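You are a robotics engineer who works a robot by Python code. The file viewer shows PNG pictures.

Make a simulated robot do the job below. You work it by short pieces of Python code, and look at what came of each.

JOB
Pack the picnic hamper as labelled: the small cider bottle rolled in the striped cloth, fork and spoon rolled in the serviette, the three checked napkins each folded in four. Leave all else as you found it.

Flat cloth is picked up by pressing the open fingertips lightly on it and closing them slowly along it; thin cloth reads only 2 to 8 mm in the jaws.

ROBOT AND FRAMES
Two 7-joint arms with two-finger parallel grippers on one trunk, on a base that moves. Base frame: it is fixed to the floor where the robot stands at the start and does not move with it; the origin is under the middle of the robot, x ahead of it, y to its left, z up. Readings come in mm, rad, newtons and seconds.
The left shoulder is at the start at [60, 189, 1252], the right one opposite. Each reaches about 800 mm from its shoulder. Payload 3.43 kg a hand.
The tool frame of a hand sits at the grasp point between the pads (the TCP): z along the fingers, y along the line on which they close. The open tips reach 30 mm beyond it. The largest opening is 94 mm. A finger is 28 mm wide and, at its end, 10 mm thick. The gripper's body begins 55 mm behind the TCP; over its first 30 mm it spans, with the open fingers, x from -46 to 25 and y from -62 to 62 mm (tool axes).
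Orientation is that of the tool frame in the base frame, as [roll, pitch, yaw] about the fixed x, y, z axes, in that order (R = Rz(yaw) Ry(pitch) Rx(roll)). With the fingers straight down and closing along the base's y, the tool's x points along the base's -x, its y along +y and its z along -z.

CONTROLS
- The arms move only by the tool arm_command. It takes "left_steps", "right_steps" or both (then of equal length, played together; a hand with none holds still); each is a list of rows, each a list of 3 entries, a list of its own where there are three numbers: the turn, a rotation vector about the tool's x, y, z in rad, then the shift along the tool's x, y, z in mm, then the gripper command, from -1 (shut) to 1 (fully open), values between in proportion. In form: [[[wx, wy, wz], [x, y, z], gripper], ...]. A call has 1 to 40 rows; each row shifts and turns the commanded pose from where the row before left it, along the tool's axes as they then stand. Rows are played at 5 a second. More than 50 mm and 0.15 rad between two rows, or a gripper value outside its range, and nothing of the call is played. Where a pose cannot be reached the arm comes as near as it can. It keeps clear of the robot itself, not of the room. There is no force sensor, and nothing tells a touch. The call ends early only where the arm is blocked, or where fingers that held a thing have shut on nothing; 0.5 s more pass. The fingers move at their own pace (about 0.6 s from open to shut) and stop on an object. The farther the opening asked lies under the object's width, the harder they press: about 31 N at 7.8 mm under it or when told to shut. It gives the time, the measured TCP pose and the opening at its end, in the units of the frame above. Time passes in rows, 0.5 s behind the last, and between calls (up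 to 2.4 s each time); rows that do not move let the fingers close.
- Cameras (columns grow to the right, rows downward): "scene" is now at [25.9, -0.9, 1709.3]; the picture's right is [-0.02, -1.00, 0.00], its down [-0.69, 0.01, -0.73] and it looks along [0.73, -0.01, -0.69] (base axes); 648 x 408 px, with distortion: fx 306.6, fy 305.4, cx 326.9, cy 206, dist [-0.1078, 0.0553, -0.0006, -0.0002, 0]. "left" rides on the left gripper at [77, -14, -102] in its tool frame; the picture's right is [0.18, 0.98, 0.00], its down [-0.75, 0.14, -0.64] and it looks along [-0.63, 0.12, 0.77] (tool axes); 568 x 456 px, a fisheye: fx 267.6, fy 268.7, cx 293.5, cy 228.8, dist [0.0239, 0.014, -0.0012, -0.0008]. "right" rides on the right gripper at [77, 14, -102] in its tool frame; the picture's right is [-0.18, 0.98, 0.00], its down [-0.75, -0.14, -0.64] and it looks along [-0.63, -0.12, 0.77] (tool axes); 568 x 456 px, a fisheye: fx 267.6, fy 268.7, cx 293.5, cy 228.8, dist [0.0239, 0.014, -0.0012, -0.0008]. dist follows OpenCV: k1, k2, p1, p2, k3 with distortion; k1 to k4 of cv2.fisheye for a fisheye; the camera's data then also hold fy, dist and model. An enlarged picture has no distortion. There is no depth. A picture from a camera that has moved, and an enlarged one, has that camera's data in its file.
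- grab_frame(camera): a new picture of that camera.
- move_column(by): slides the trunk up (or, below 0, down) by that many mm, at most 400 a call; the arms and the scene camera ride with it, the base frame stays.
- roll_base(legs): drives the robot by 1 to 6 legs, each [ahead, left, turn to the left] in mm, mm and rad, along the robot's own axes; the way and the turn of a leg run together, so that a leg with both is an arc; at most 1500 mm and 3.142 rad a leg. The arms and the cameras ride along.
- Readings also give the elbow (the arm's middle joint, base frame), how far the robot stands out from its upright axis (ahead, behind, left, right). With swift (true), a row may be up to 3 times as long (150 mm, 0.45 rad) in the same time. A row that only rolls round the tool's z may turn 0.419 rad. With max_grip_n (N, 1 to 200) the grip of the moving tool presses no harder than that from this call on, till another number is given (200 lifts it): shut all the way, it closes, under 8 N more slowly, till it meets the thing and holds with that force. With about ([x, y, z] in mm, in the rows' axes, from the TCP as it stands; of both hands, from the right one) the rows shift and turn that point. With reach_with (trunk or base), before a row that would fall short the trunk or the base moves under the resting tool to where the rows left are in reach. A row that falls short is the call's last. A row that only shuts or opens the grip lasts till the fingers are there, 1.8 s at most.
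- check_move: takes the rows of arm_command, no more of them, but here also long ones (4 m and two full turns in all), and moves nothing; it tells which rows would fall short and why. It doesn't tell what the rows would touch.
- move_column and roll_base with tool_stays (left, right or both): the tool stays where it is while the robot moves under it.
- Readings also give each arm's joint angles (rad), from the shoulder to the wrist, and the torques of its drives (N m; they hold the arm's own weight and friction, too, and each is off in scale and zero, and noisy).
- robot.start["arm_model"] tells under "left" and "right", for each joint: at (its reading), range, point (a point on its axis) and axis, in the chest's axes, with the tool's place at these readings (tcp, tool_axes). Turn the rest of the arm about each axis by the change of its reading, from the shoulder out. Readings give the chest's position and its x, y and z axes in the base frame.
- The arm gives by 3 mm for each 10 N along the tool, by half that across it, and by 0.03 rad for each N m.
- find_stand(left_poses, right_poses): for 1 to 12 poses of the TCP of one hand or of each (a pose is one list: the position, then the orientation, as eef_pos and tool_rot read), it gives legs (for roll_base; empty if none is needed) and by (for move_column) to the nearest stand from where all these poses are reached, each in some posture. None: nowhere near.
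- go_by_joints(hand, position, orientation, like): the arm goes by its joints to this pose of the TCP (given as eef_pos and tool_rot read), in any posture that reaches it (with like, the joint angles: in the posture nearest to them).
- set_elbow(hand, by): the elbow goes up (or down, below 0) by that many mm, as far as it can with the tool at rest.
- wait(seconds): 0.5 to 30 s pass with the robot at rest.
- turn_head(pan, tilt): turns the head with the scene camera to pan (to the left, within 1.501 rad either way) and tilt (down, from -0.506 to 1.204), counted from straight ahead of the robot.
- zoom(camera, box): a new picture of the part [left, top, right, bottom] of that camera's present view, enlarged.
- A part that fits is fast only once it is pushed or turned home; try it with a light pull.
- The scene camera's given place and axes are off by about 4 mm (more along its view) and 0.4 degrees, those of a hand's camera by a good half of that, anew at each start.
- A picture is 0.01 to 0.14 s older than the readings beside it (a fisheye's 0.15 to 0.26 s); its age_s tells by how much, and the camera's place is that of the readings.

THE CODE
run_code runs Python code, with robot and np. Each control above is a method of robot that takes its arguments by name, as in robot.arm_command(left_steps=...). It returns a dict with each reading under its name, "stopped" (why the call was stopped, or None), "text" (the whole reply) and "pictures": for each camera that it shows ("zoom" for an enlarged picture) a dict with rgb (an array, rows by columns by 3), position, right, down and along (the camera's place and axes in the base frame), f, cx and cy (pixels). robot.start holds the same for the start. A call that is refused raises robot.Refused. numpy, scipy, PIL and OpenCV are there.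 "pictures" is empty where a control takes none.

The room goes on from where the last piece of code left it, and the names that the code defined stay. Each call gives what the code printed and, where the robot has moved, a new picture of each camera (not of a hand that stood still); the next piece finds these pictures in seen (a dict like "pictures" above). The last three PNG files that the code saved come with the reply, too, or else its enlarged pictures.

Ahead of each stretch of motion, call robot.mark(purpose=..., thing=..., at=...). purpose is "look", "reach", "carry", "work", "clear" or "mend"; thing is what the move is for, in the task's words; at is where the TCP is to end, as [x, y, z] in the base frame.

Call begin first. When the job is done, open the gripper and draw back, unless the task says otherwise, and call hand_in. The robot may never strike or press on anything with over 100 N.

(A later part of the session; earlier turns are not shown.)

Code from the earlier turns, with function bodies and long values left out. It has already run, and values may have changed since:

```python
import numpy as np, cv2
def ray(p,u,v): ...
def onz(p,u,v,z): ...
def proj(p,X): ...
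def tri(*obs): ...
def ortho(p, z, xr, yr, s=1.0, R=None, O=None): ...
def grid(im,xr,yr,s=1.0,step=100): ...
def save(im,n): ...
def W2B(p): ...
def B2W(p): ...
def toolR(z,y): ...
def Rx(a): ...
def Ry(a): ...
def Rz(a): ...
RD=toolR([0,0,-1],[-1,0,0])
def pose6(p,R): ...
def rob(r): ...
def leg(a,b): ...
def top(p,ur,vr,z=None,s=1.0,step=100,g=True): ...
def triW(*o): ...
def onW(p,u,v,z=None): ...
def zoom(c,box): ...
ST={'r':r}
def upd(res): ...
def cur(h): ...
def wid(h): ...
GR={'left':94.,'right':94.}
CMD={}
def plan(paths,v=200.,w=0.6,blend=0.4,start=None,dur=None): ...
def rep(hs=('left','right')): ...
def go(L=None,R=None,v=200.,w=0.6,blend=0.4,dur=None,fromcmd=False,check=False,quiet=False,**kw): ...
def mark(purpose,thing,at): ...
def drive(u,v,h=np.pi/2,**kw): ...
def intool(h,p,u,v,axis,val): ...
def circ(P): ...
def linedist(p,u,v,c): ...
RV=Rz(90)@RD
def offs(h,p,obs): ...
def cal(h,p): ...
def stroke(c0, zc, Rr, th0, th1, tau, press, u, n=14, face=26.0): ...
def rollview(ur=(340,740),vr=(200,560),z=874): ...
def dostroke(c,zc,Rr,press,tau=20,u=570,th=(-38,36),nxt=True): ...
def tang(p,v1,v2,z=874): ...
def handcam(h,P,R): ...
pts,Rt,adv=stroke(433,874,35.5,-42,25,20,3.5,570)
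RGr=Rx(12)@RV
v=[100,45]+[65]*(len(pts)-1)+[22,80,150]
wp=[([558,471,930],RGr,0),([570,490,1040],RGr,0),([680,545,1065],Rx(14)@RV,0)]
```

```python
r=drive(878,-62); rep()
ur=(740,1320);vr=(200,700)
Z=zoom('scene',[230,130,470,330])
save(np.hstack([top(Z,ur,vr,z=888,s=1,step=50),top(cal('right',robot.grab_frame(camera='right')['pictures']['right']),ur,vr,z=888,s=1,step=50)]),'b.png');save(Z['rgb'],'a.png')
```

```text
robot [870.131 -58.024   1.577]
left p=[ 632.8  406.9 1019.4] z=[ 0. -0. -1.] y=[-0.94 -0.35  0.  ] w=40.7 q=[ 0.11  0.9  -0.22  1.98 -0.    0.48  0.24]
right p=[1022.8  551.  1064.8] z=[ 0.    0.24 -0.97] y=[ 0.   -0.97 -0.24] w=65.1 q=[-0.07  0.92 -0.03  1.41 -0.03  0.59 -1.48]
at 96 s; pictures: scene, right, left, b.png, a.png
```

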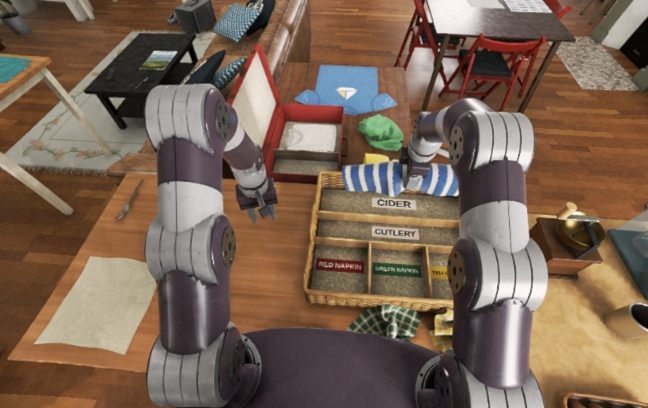

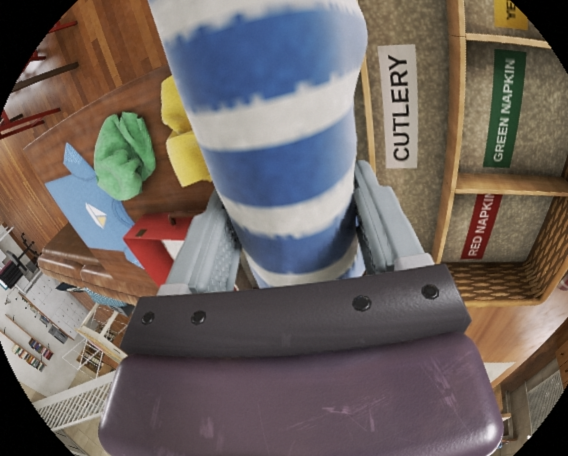

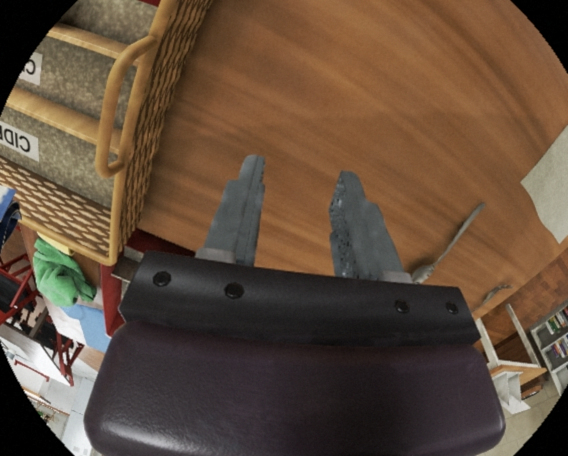

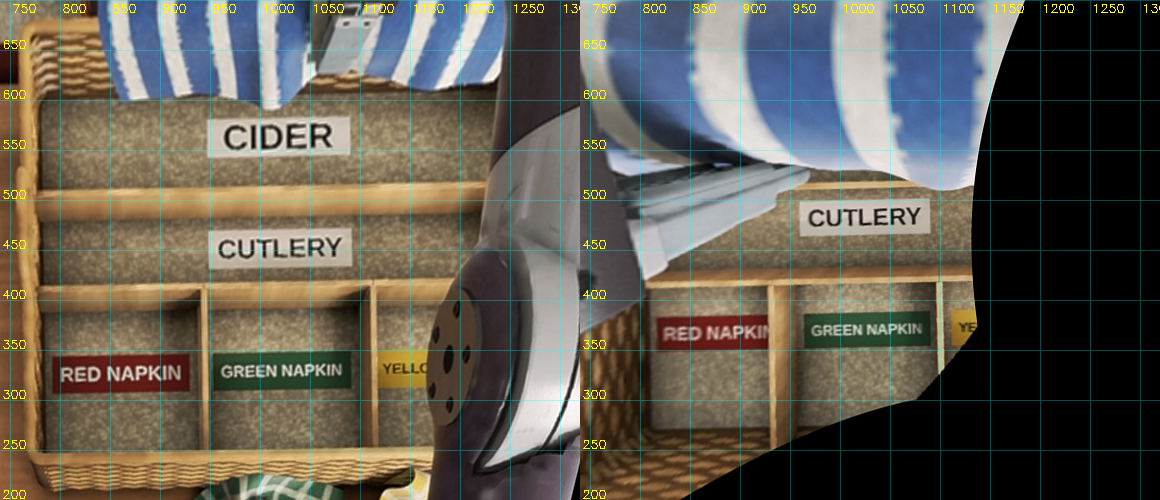

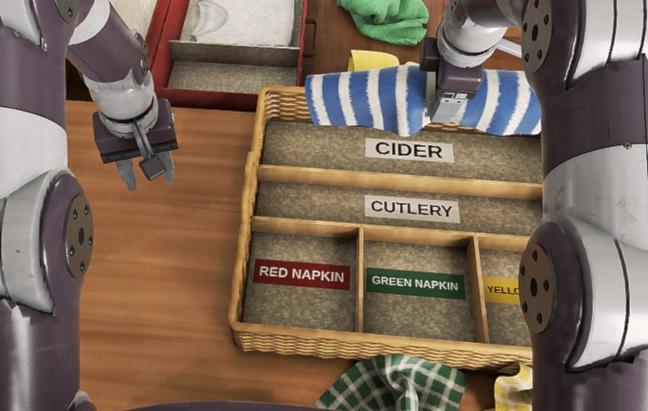

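```python
CMD['right']=cur('right')
RP_=Rz(0.8)@Rx(11)@RV
wp=[([1036,575,1010],RP_,0),([1038,577,930],RP_,0),([1038,577,892],RP_,0)]
go(R=wp,check=True,fromcmd=True)
r=go(R=wp,v=[140,110,50],fromcmd=True)
save(zoom('scene',[300,150,500,270])['rgb'],'a.png')
```

```text
7 rows; every row is in reach
right p=[1039.8  577.5  894.4] z=[-0.01  0.2  -0.98] y=[ 0.01 -0.98 -0.2 ] w=65.1 q=[-0.03  1.42 -0.01  0.97  0.    0.56 -1.55] err=[1.8 0.5 2.4] rerr=[ 0.4  0.3 -0.1]
at 99 s; pictures: scene, right, a.png
```

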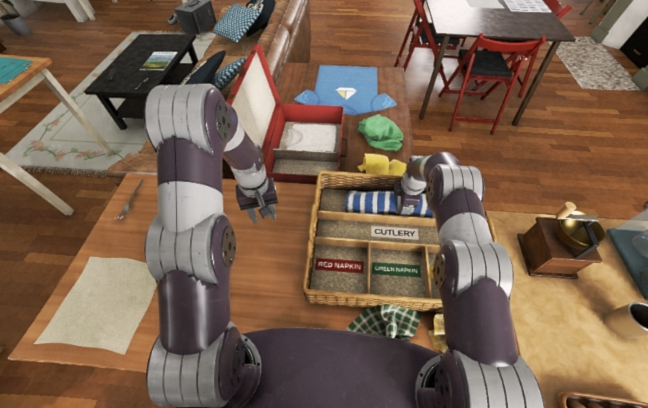

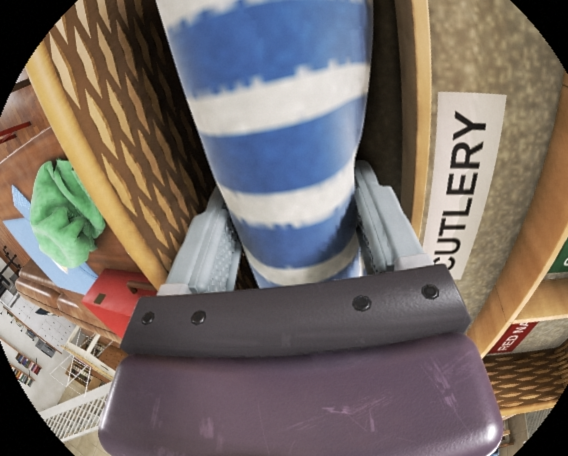

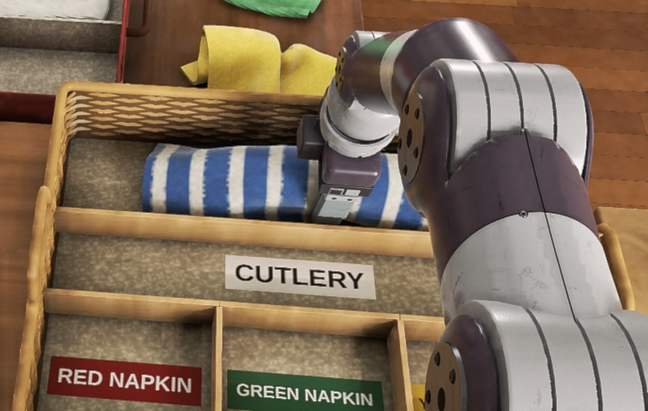

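```python
mark('clear','cider bottle in striped cloth',[1060,430,1050])
wp=[([1038,577,893.5],RP_,66),([1038,577,893.5],RP_,81),([1038,565,975],RP_,81),([1060,440,1050],Rz(-60)@Rx(5)@RV,60)]
r=go(R=wp,v=[50,50,100,200],dur=[0.2,0.5,0,0],fromcmd=True,blend=0.2,w=0.68)
save(zoom('scene',[300,150,500,270])['rgb'],'a.png')
```

```text
right p=[1061.5  439.6 1050.3] z=[ 0.07  0.05 -1.  ] y=[-0.86 -0.5  -0.09] w=59.6 q=[-0.03  0.68  0.16  1.7  -0.14  0.57 -0.38] err=[ 1.5 -0.4  0.3] rerr=[0.3 0.1 0.2]
at 103 s; pictures: scene, right, a.png
```

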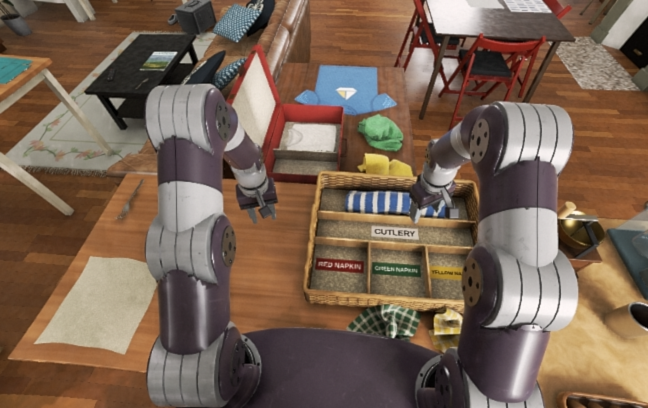

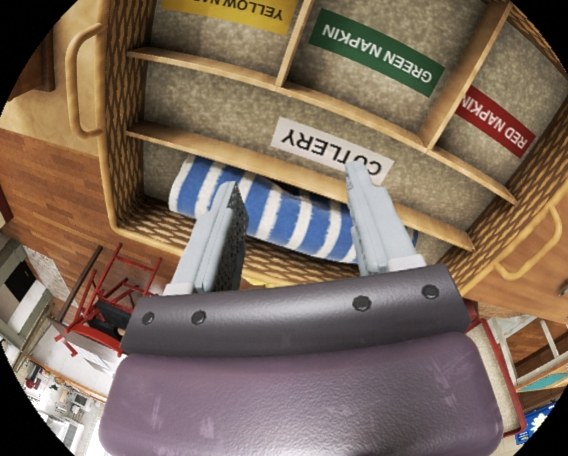

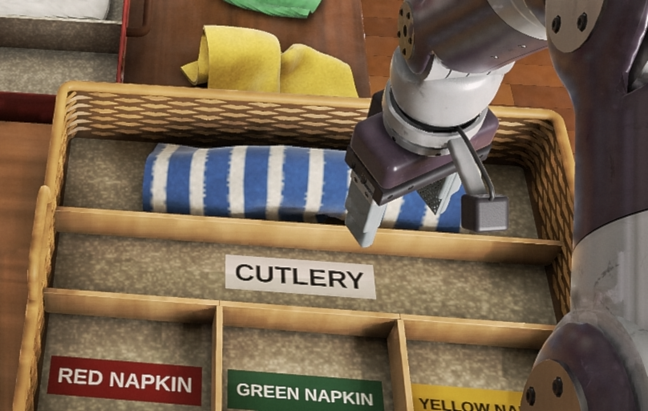

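```python
mark('reach','fork and spoon',[88,490,900])
r=drive(338,-92); rep()
Z=zoom('scene',[190,160,370,290])
ur=(20,420);vr=(250,650)
save(np.hstack([top(Z,ur,vr,z=846,s=0.7,step=50),top(cal('left',robot.grab_frame(camera='left')['pictures']['left']),ur,vr,z=846,s=0.7,step=50)]),'b.png');save(Z['rgb'],'a.png')
```

```text
robot [330.137 -87.489   1.569]
left p=[ 100.1  375.7 1020. ] z=[ 0. -0. -1.] y=[-0.94 -0.34  0.  ] w=40.7 q=[ 0.11  0.9  -0.22  1.98  0.    0.48  0.24]
right p=[ 527.6  405.8 1050. ] z=[ 0.07  0.05 -1.  ] y=[-0.87 -0.49 -0.09] w=59.6 q=[-0.02  0.68  0.16  1.7  -0.14  0.57 -0.38]
at 106 s; pictures: scene, right, left, b.png, a.png
```

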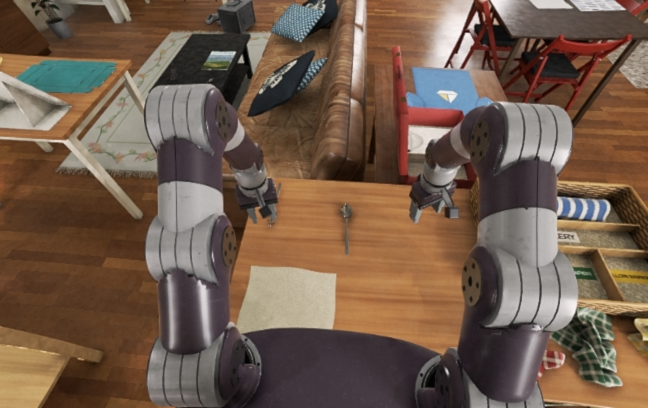

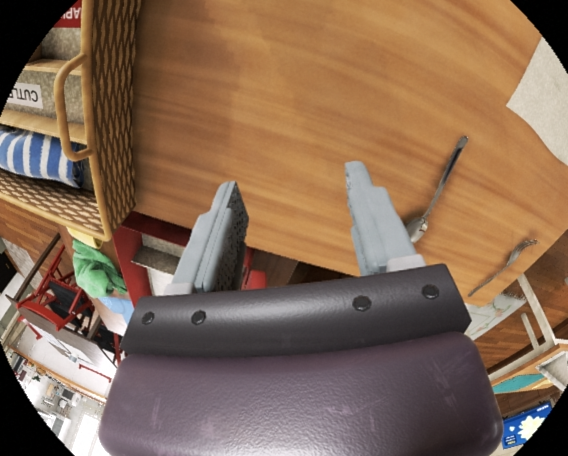

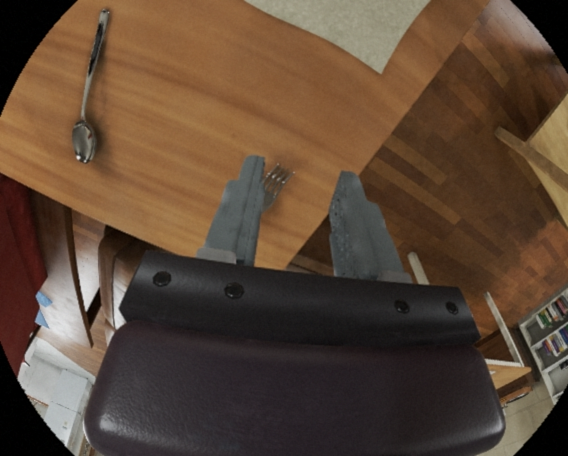

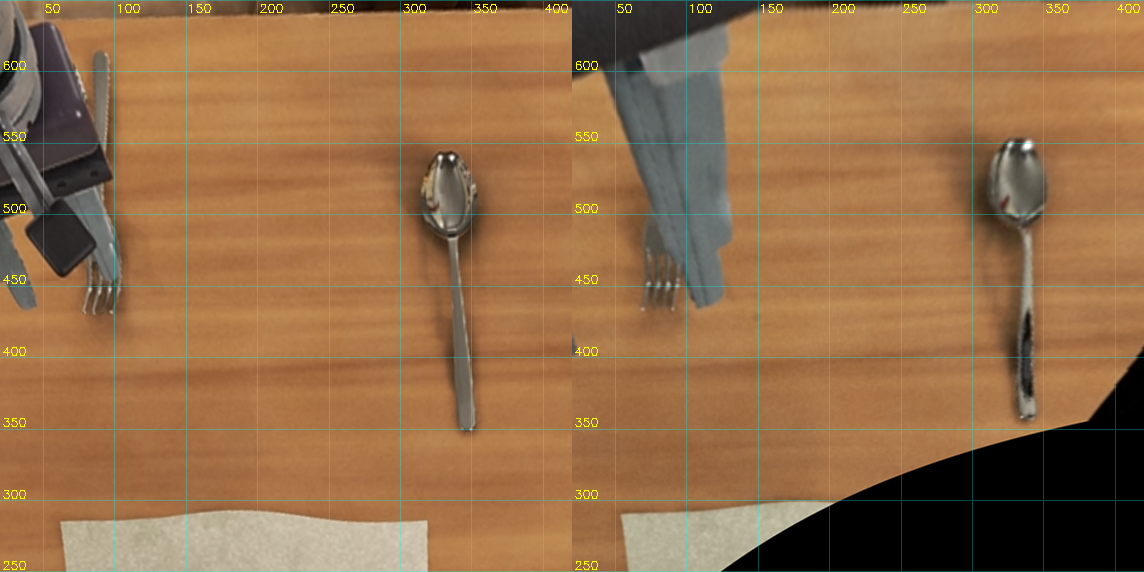

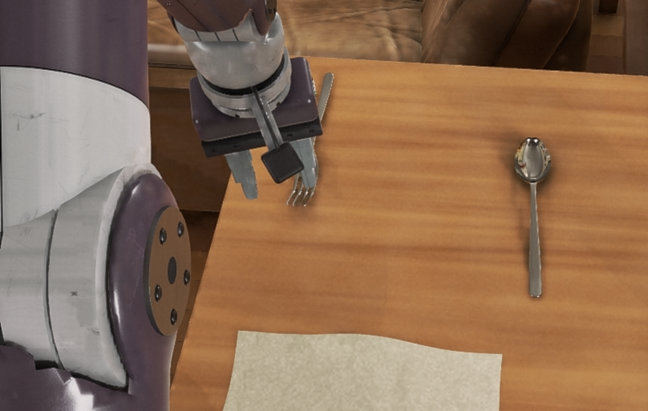

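```python
Lp=[([84,490,950],Rx(4)@RD,38),([83,517,903],RD,38)]
Rp=[([350,450,955],RD,38),([335,453,903],Rz(3.5)@RD,38)]
go(L=Lp,R=Rp,check=True)
r=go(L=Lp,R=Rp,v=[200,110])
def hc(h): return cal(h,robot.grab_frame(camera=h)['pictures'][h])
save(np.hstack([top(hc('left'),(20,160),(400,640),z=848,s=0.4,step=20),top(hc('right'),(270,410),(330,570),z=848,s=0.4,step=20)]),'b.png')
```

```text
9 rows; every row is in reach
left p=[ 83.  517.  902.9] z=[-0. -0. -1.] y=[-1.  0.  0.] w=37.6 q=[ 0.12  1.57 -0.28  1.   -0.    0.85 -0.11] err=[ 0.   0.  -0.1] rerr=[-0.1  0.  -0. ]
right p=[335.5 453.4 903.1] z=[-0. -0. -1.] y=[-1.   -0.06  0.  ] w=37.4 q=[-0.37  1.29  0.08  1.07  0.    0.7   0.31] err=[0.5 0.4 0.1] rerr=[-0.1  0.   0.2]
at 109 s; pictures: scene, right, left, b.png
```

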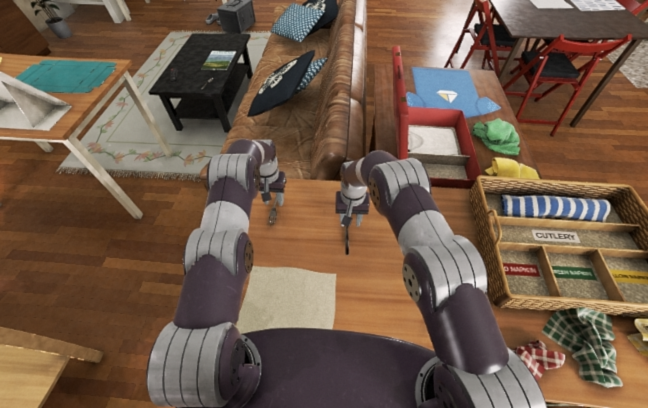

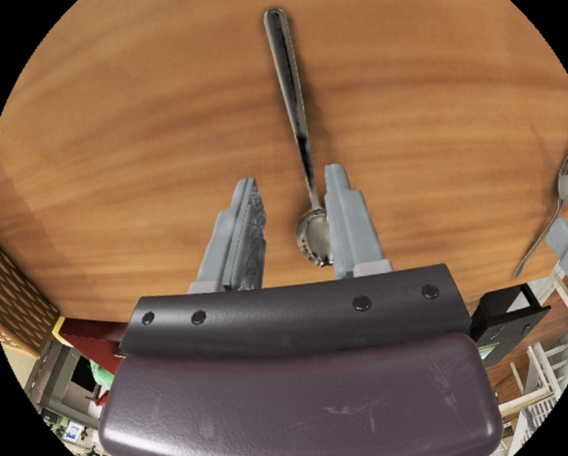

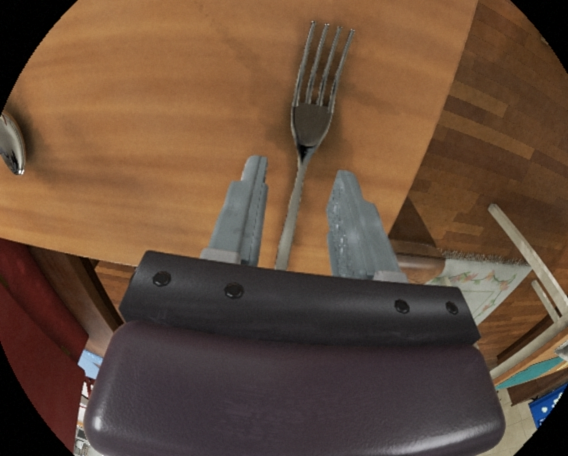

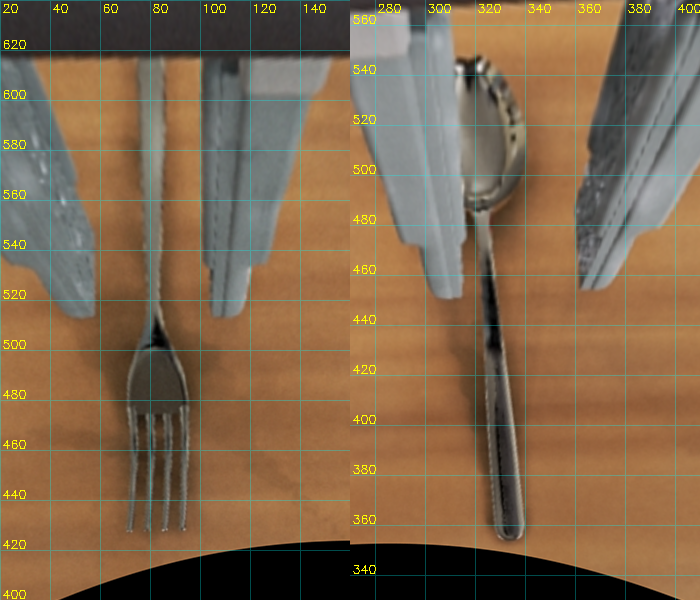

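```python
RS=Rz(4.4)@RD
mark('reach','fork and spoon',[81,522,875])
r=go(L=[([81,522,890],RD,30),([81,522,875],RD,30)],R=[([326,455,890],RS,30),([326,455,873],RS,30)],v=[60,40],fromcmd=True)
```

```text
left p=[ 80.6 522.8 875.2] z=[ 0. -0. -1.] y=[-1.  0. -0.] w=30.8 q=[ 0.12  1.7  -0.28  0.82  0.    0.91 -0.12] err=[-0.4  0.8  0.2] rerr=[-0.2 -0.1 -0. ]
right p=[325.8 455.7 873.4] z=[ 0. -0. -1.] y=[-1.   -0.07 -0.  ] w=30.4 q=[-0.39  1.4   0.06  0.96 -0.    0.72  0.32] err=[-0.2  0.7  0.4] rerr=[-0.2 -0.1 -0.3]
at 111 s; pictures: scene, right, left
```

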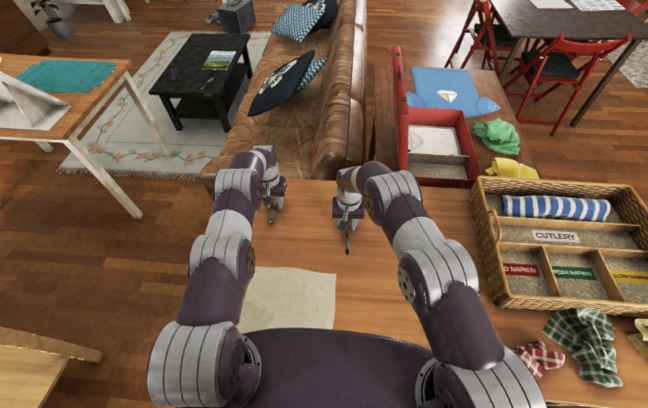

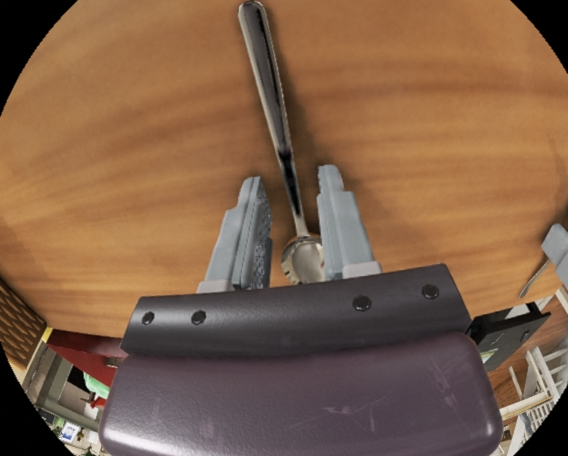

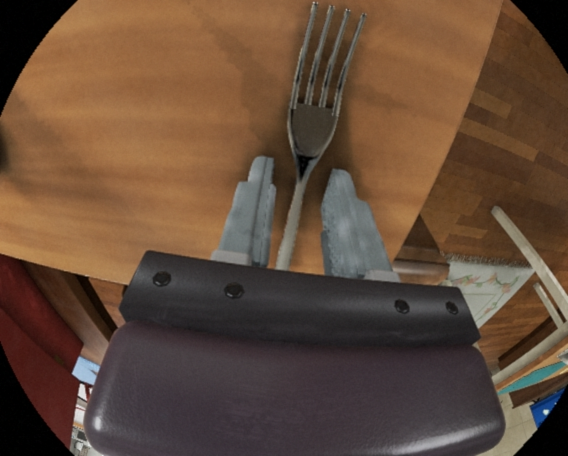

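```python
r=go(L=[([81,522,873],RD,0),([81,522,873],RD,0)],R=[([326,455,871],RS,0),([326,455,871],RS,0)],dur=[0.6,0.6],blend=0.0,fromcmd=True,max_grip_n=20)
mark('carry','fork and spoon',[177,200,880])
r=go(L=[([81,518,905],RD,0),([85,440,950],Rz(-30)@RD,0)],R=[([326,453,905],RS,0),([330,400,950],Rz(35)@RD,0)],v=[80,160],fromcmd=True)
```

```text
left p=[ 81.4 522.1 874.1] z=[-0. -0. -1.] y=[-1.  0.  0.] w=8.4 q=[ 0.12  1.7  -0.28  0.82 -0.    0.9  -0.11] err=[0.4 0.1 1.1] rerr=[-0.2  0.  -0. ]
right p=[325.8 455.6 871. ] z=[-0. -0. -1.] y=[-1.   -0.08  0.  ] w=6.2 q=[-0.39  1.41  0.06  0.96  0.    0.72  0.31] err=[-0.2  0.6  0. ] rerr=[-0.1  0.   0.1]
left p=[ 84.5 439.7 950.3] z=[-0. -0. -1.] y=[-0.87  0.49  0.  ] w=8.4 q=[ 0.13  1.17 -0.16  1.58 -0.    0.55 -0.64] err=[-0.5 -0.3  0.3] rerr=[-0.   0.1  0.4]
right p=[329.5 400.1 950.7] z=[ 0.  0. -1.] y=[-0.82 -0.57 -0.  ] w=6.2 q=[-0.43  0.99  0.2   1.38 -0.    0.57 -0.18] err=[-0.5  0.1  0.7] rerr=[ 0.1 -0.   0.1]
at 115 s; pictures: scene, right, left
```

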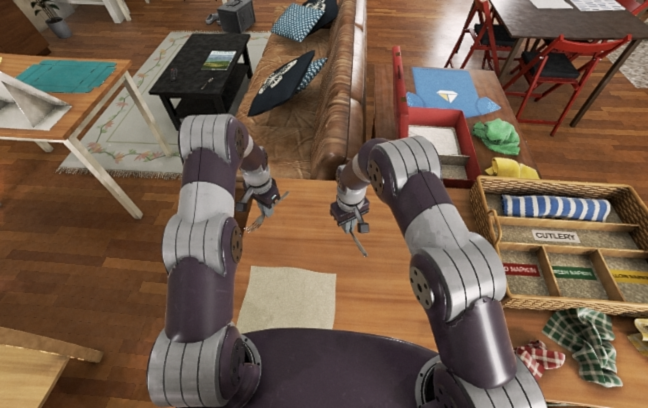

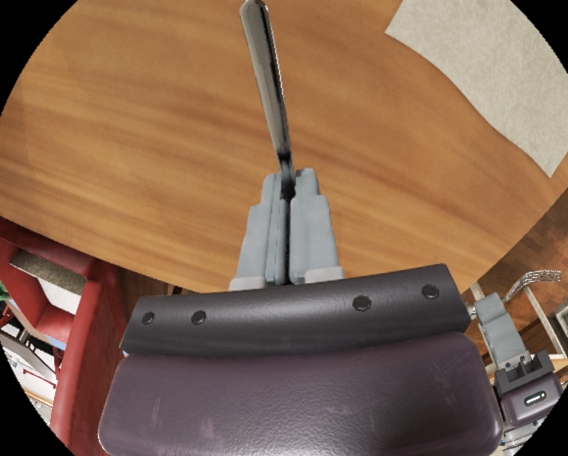

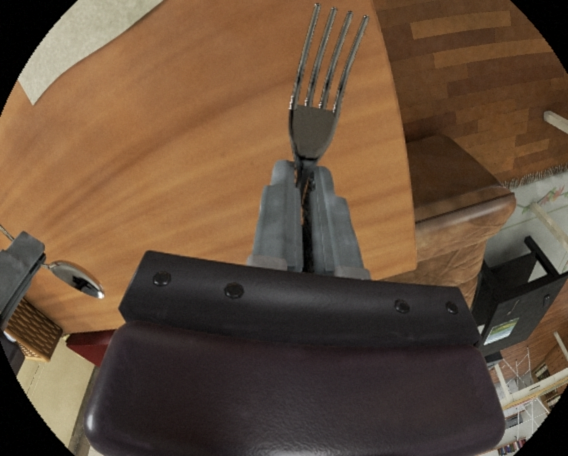

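```python
a0=rob(ST['r']); a1=np.array([325,-205,np.pi/2]); a2=np.array([235,-218,np.pi/2])
r=upd(robot.roll_base(legs=[leg(a0,a1),leg(a1,a2)])); print(rob(r)); rep()
for h in ('left','right'): CMD[h]=cur(h)
RVL=Rz(-90)@RD
mark('carry','spoon',[178,198,875])
r=go(R=[([185,205,925],Rz(80)@RD,0),([178,198,895],RV,0)],L=[([-10,260,950],Rz(-70)@RD,0),([-10,240,945],RVL,0)],v=[160,80],fromcmd=True)
save(top(hc('right'),(20,340),(0,320),z=843,s=0.5,step=20),'b.png')
```

```text
[ 238.531 -217.438    1.566]
left p=[-10.9 307.3 950.3] z=[ 0. -0. -1.] y=[-0.86  0.5  -0.  ] w=8.4 q=[ 0.13  1.17 -0.16  1.58  0.    0.55 -0.65] err=[ -95.9 -132.7    0.3] rerr=[-0.1 -0.  -0.1]
right p=[233.8 268.1 949.5] z=[ 0.  0. -1.] y=[-0.82 -0.57 -0.  ] w=6.2 q=[-0.42  1.    0.2   1.38 -0.    0.57 -0.19] err=[ -96.2 -131.9   -0.5] rerr=[ 0.1 -0.1  0.1]
left p=[-10.5 240.5 944.5] z=[-0. -0. -1.] y=[-0.  1. -0.] w=8.4 q=[ 0.14  1.01 -0.03  1.84 -0.01  0.32 -1.7 ] err=[-0.5  0.5 -0.5] rerr=[-0.   0.2  0.3]
right p=[177.4 198.2 895.5] z=[ 0. -0. -1.] y=[-0. -1.  0.] w=6.2 q=[-0.61  1.04  0.29  1.41 -0.    0.4  -0.96] err=[-0.6  0.2  0.5] rerr=[-0.1 -0.2 -0.1]
at 122 s; pictures: scene, right, left, b.png
```

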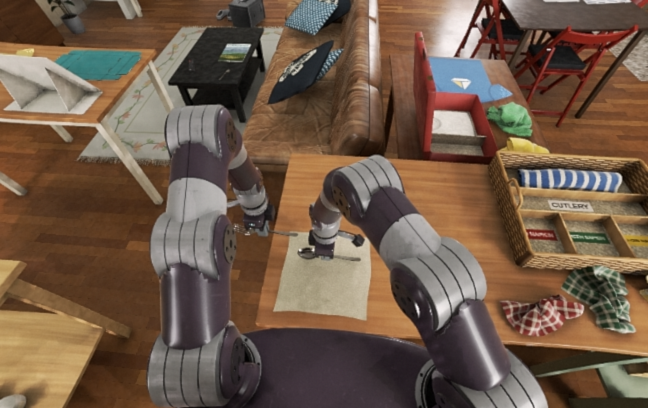

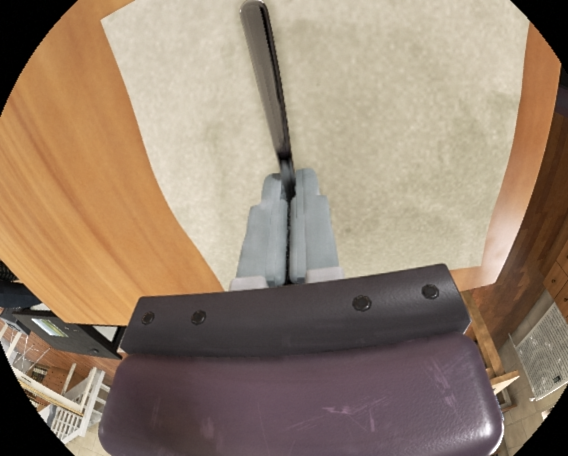

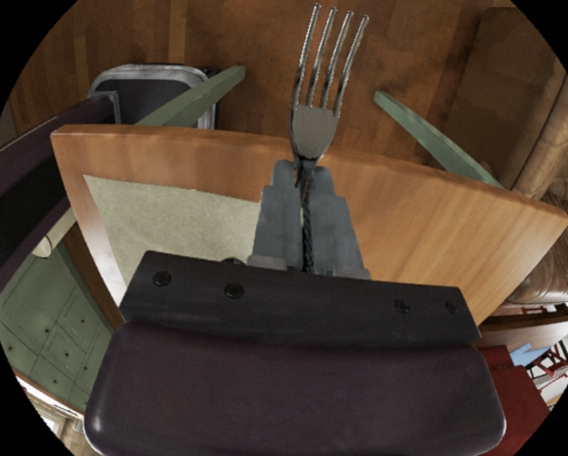

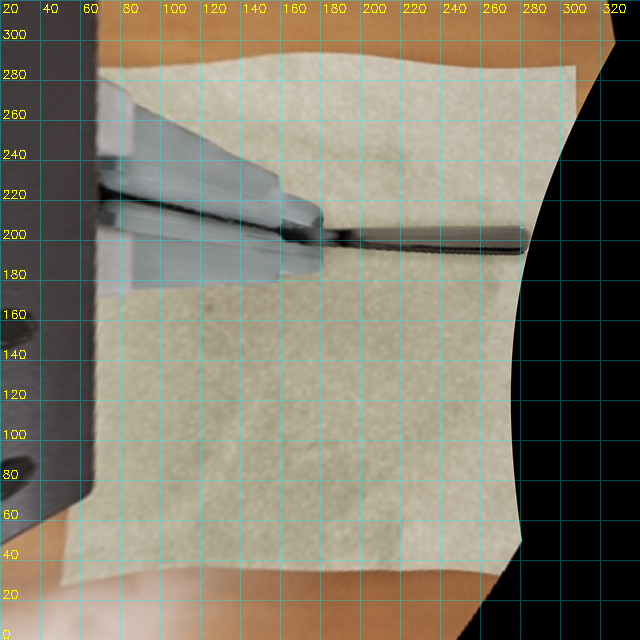

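```python
r=go(R=[([178,198,874.5],RV,0),([178,198,874.5],RV,8),([178,198,874.5],RV,26)],v=50,dur=[0,0.2,0.5],blend=0.2,fromcmd=True)
mark('carry','fork',[182,189,887])
r=go(R=[([180,198,915],RV,28),([260,240,935],RV,44),([335,266,930],RV,44),([335,266,930],RV,44)],L=[([-10,240,945],RVL,0),([60,215,940],RVL,0),([160,191,925],RVL,0),([182,189,903],RVL,0)],v=[100,170,170,80],fromcmd=True)
save(np.hstack([top(hc('left'),(40,320),(120,320),z=848,s=0.5,step=20),top(hc('right'),(40,320),(120,320),z=848,s=0.5,step=20)]),'b.png')
```

```text
right p=[178.  197.7 874.6] z=[ 0.  0. -1.] y=[-0. -1. -0.] w=26.2 q=[-0.61  1.09  0.29  1.37  0.    0.38 -0.96] err=[ 0.  -0.3  0.1] rerr=[ 0.  -0.  -0.1]
left p=[181.2 189.7 902.4] z=[ 0.  0. -1.] y=[0. 1. 0.] w=8.4 q=[-0.36  1.04  0.07  1.86 -0.    0.16 -1.21] err=[-0.8  0.7 -0.6] rerr=[ 0.1 -0.  -0.3]
right p=[335.2 265.8 930.1] z=[ 0.  0. -1.] y=[-0. -1. -0.] w=43.3 q=[-0.22  0.93  0.3   1.47  0.    0.44 -1.36] err=[ 0.2 -0.2  0.1] rerr=[ 0.  -0.  -0.1]
at 127 s; pictures: scene, right, left, b.png
```

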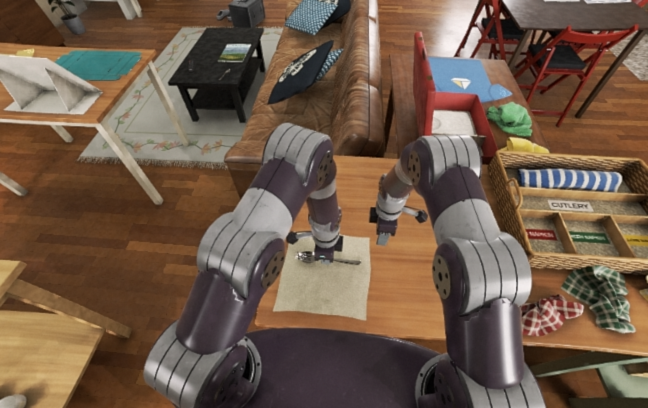

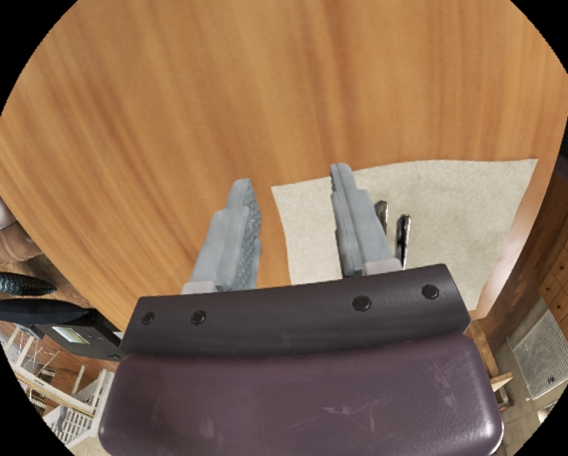

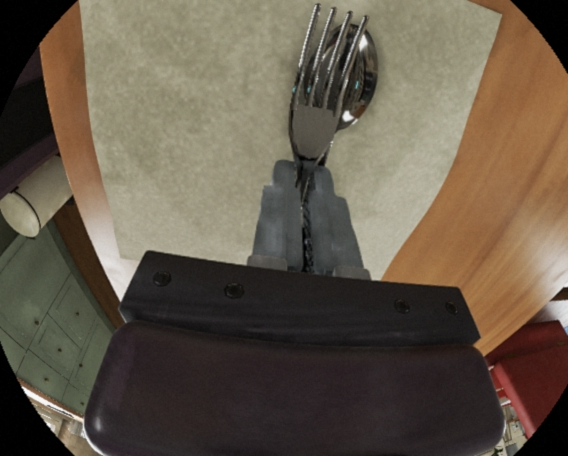

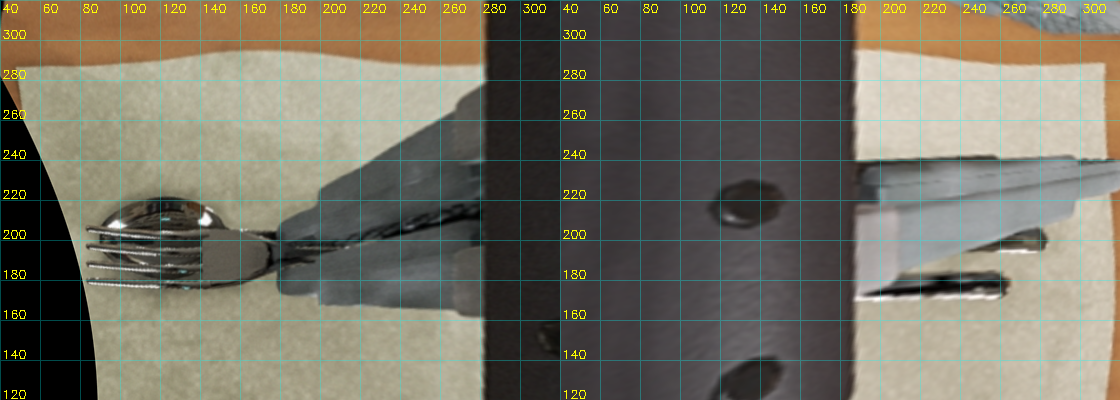

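```python
r=go(L=[([187,191,887],RVL,0),([187,191,887],RVL,9),([187,191,887],RVL,24)],v=40,dur=[0,0.2,0.6],blend=0.2,fromcmd=True)
mark('reach','serviette',[112,262,872])
r=go(L=[([186,191,915],RVL,28),([120,250,915],RVL,44),([112,262,893],RVL,44)],R=[([335,266,930],RV,44),([270,263,915],RV,44),([248,261,891],RV,44)],v=[100,150,80],fromcmd=True)
save(np.hstack([top(hc('left'),(40,320),(120,320),z=843,s=0.5,step=20),top(hc('right'),(40,320),(120,320),z=843,s=0.5,step=20)]),'b.png')
```

```text
left p=[186.9 191.1 888. ] z=[-0.    0.01 -1.  ] y=[0.   1.   0.01] w=22.0 q=[-0.37  1.09  0.07  1.82 -0.04  0.15 -1.16] err=[-0.1  0.1  1. ] rerr=[ 0.3  0.2 -0.3]
left p=[110.7 261.9 892.3] z=[ 0.  0. -1.] y=[0. 1. 0.] w=42.9 q=[-0.14  1.16  0.02  1.63  0.    0.33 -1.43] err=[-1.3 -0.1 -0.7] rerr=[ 0.  -0.  -0.3]
right p=[247.3 260.9 891.4] z=[ 0.  0. -1.] y=[-0. -1. -0.] w=43.3 q=[-0.4   1.1   0.27  1.3  -0.    0.47 -1.16] err=[-0.7 -0.1  0.4] rerr=[ 0.  -0.1 -0.1]
at 131 s; pictures: scene, right, left, b.png
```

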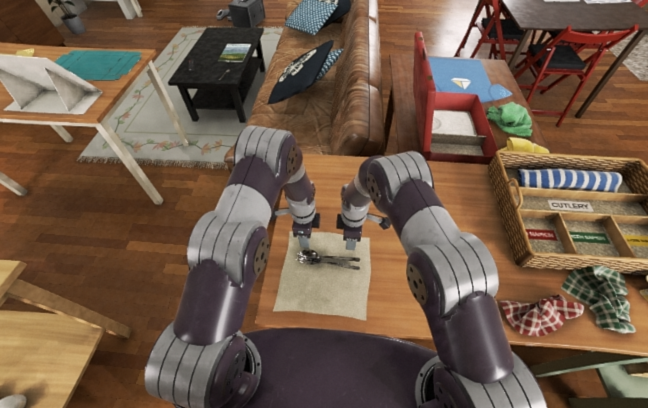

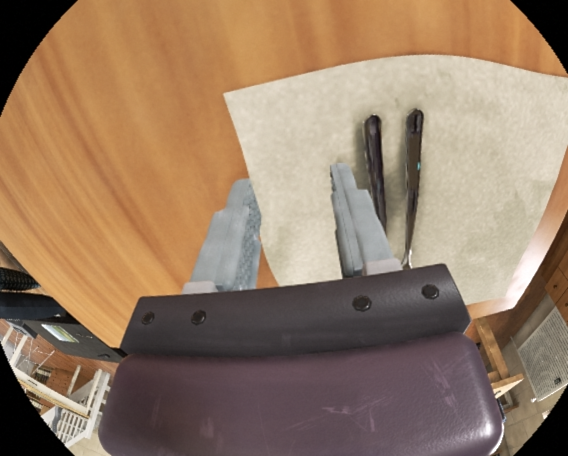

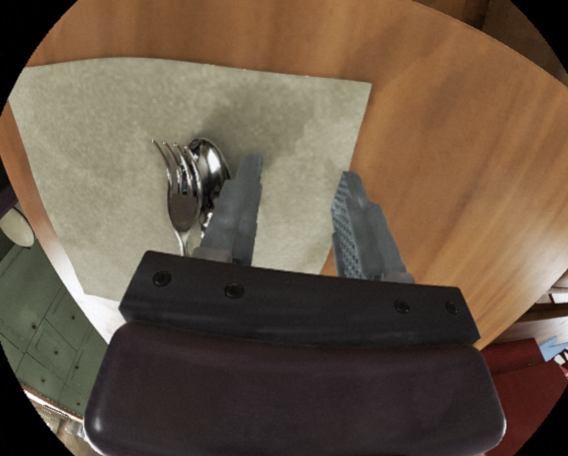

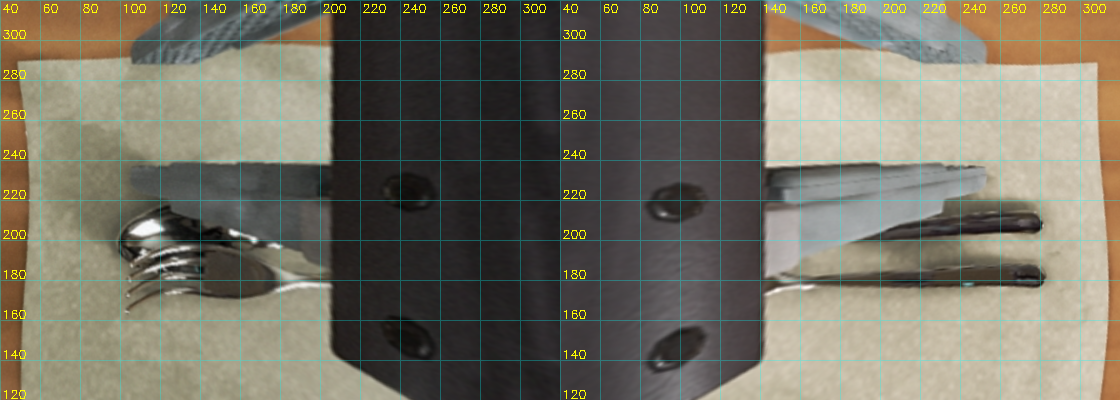

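```python
for h in ('left','right'): CMD[h]=cur(h)
r=go(L=[([112,264,880],RVL,44),([112,264,870.5],RVL,44)],R=[([248,261,878],RV,44),([248,261,868.5],RV,44)],v=[50,25],fromcmd=True,blend=0.2)
eL=cur('left')[0][2]-CMD['left'][0][2]; eR=cur('right')[0][2]-CMD['right'][0][2]
print(eL,eR)
if 1.0<eL<4.5 and 1.0<eR<4.5:
    mark('work','serviette',[112,254,871])
    r=go(L=[([112,262,870.5],RVL,32),([112,254,870.5],RVL,0),([112,254,870.5],RVL,0)],R=[([248,259,868.5],RV,32),([248,251,868.5],RV,0),([248,251,868.5],RV,0)],dur=[0.4,1.2,0.4],blend=0.2,fromcmd=True,max_grip_n=200)
```

```text
left p=[111.9 264.3 873.1] z=[ 0.  0. -1.] y=[-0.  1.  0.] w=42.9 q=[-0.14  1.22  0.02  1.58  0.    0.32 -1.42] err=[-0.1  0.3  2.6] rerr=[ 0.1 -0.1  0.3]
right p=[248.3 260.7 869.7] z=[ 0.  0. -1.] y=[-0. -1. -0.] w=43.1 q=[-0.4   1.16  0.27  1.25 -0.    0.46 -1.17] err=[ 0.3 -0.3  1.2] rerr=[ 0.  -0.1 -0.1]
2.6000000000000227 1.2000000000000455
left p=[112.6 255.7 873. ] z=[-0.  0. -1.] y=[-0.01  1.    0.  ] w=2.0 q=[-0.15  1.2   0.04  1.62 -0.01  0.28 -1.4 ] err=[0.6 1.7 2.5] rerr=[0.3 0.  0.4]
right p=[247.7 251.1 869.7] z=[-0.  0. -1.] y=[-0. -1. -0.] w=2.0 q=[-0.41  1.13  0.3   1.3   0.01  0.42 -1.17] err=[-0.3  0.1  1.2] rerr=[ 0.1  0.3 -0.1]
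at 136 s; pictures: scene, right, left
```

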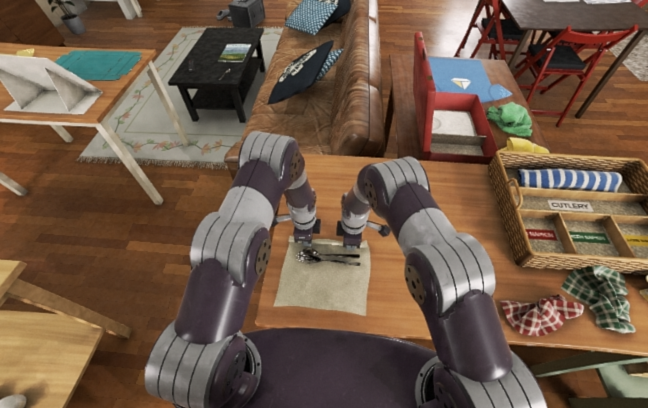

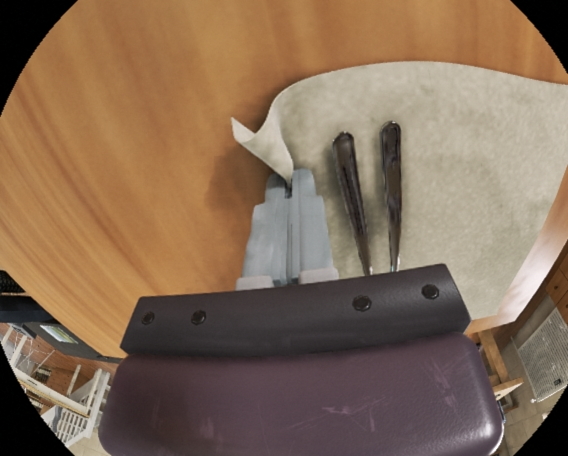

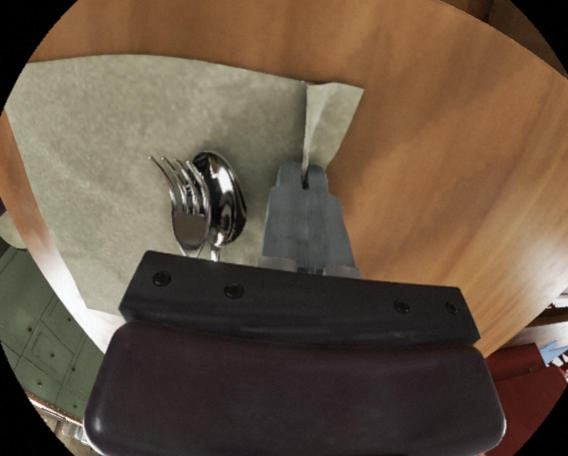

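```python
ZC={'left':873.,'right':869.7}
mark('work','serviette',[112,195,900])
arc=[(252,16),(238,32),(214,34),(196,29)]
r=go(L=[([112,v,ZC['left']+z],RVL,0) for v,z in arc],R=[([248,v-3,ZC['right']+z],RV,0) for v,z in arc],v=55,fromcmd=True)
save(np.hstack([top(hc('left'),(20,300),(100,300),z=853,s=0.5,step=20),top(hc('right'),(60,340),(100,300),z=853,s=0.5,step=20)]),'b.png')
save(zoom('scene',[265,225,385,325])['rgb'],'a.png')
```

```text
left p=[112.7 196.9 902.3] z=[-0.  0. -1.] y=[-0.  1.  0.] w=2.0 q=[-0.18  1.01  0.13  1.88 -0.02  0.13 -1.36] err=[0.7 0.9 0.3] rerr=[0.1 0.1 0.3]
right p=[248.1 193.1 899. ] z=[-0.  0. -1.] y=[-0. -1. -0.] w=2.0 q=[-0.47  0.91  0.4   1.55  0.01  0.27 -1.11] err=[0.1 0.1 0.3] rerr=[ 0.1  0.2 -0.1]
at 138 s; pictures: scene, right, left, b.png, a.png
```

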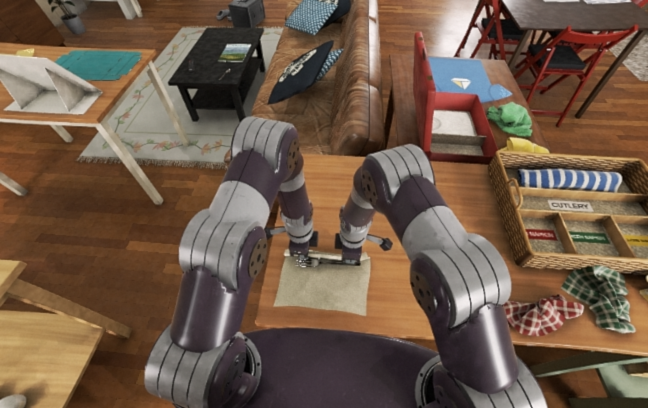

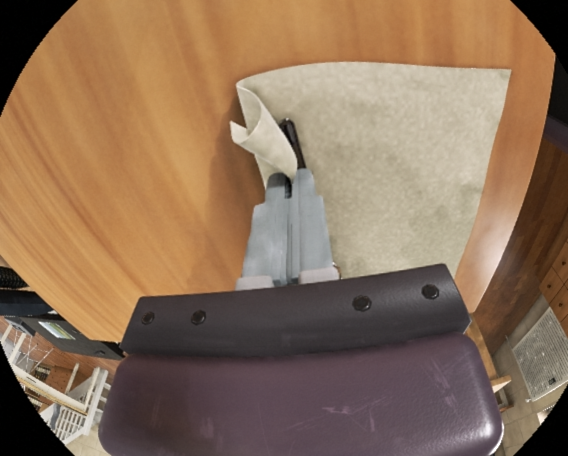

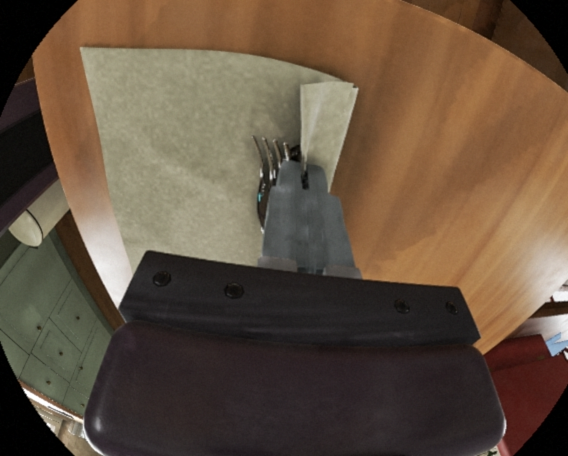

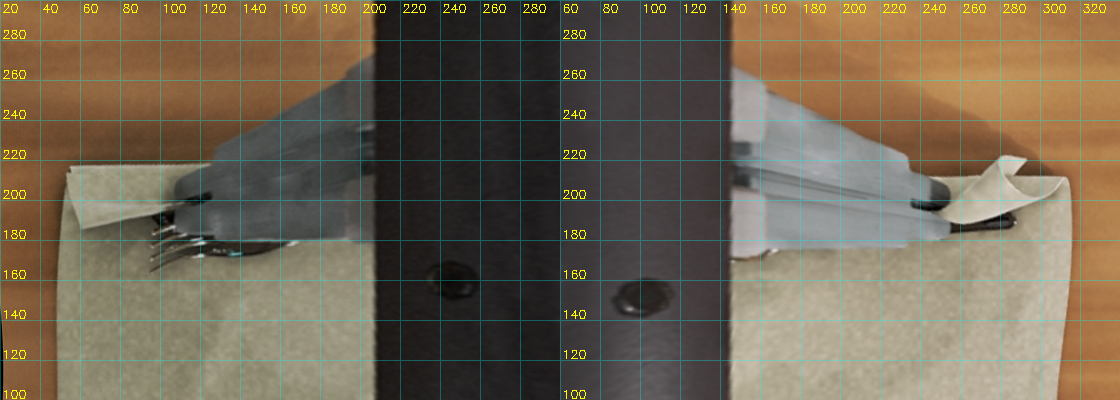

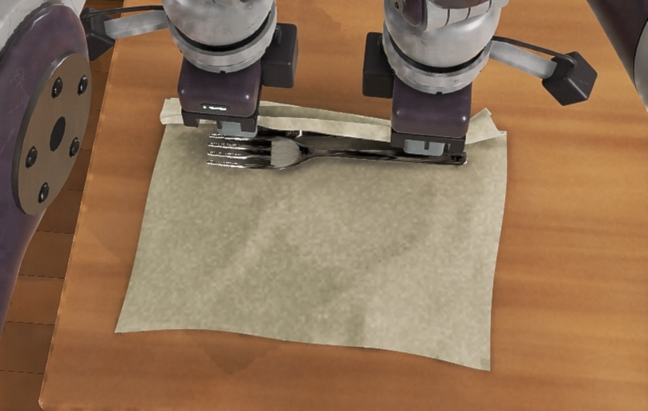

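```python
r=go(L=[([112,171,ZC['left']+26],RVL,0)],R=[([248,169,ZC['right']+21],RV,0)],v=45,fromcmd=True)
def v2(vr=(0,300),z=853):
    save(np.hstack([top(hc('left'),(20,300),vr,z=z,s=0.5,step=20),top(hc('right'),(60,340),vr,z=z,s=0.5,step=20)]),'b.png')
    save(zoom('scene',[265,225,385,335])['rgb'],'a.png')
v2()
```

```text
left p=[112.7 171.3 898.9] z=[-0.  0. -1.] y=[-0.  1.  0.] w=2.0 q=[-0.19  0.98  0.18  1.95 -0.06  0.04 -1.31] err=[ 0.7  0.3 -0.1] rerr=[0.1 0.1 0.3]
right p=[248.4 169.3 890.9] z=[-0.  0. -1.] y=[-0. -1. -0.] w=2.0 q=[-0.5   0.89  0.44  1.6   0.01  0.2  -1.09] err=[0.4 0.3 0.2] rerr=[ 0.1  0.2 -0.1]
at 139 s; pictures: scene, right, left, b.png, a.png
```

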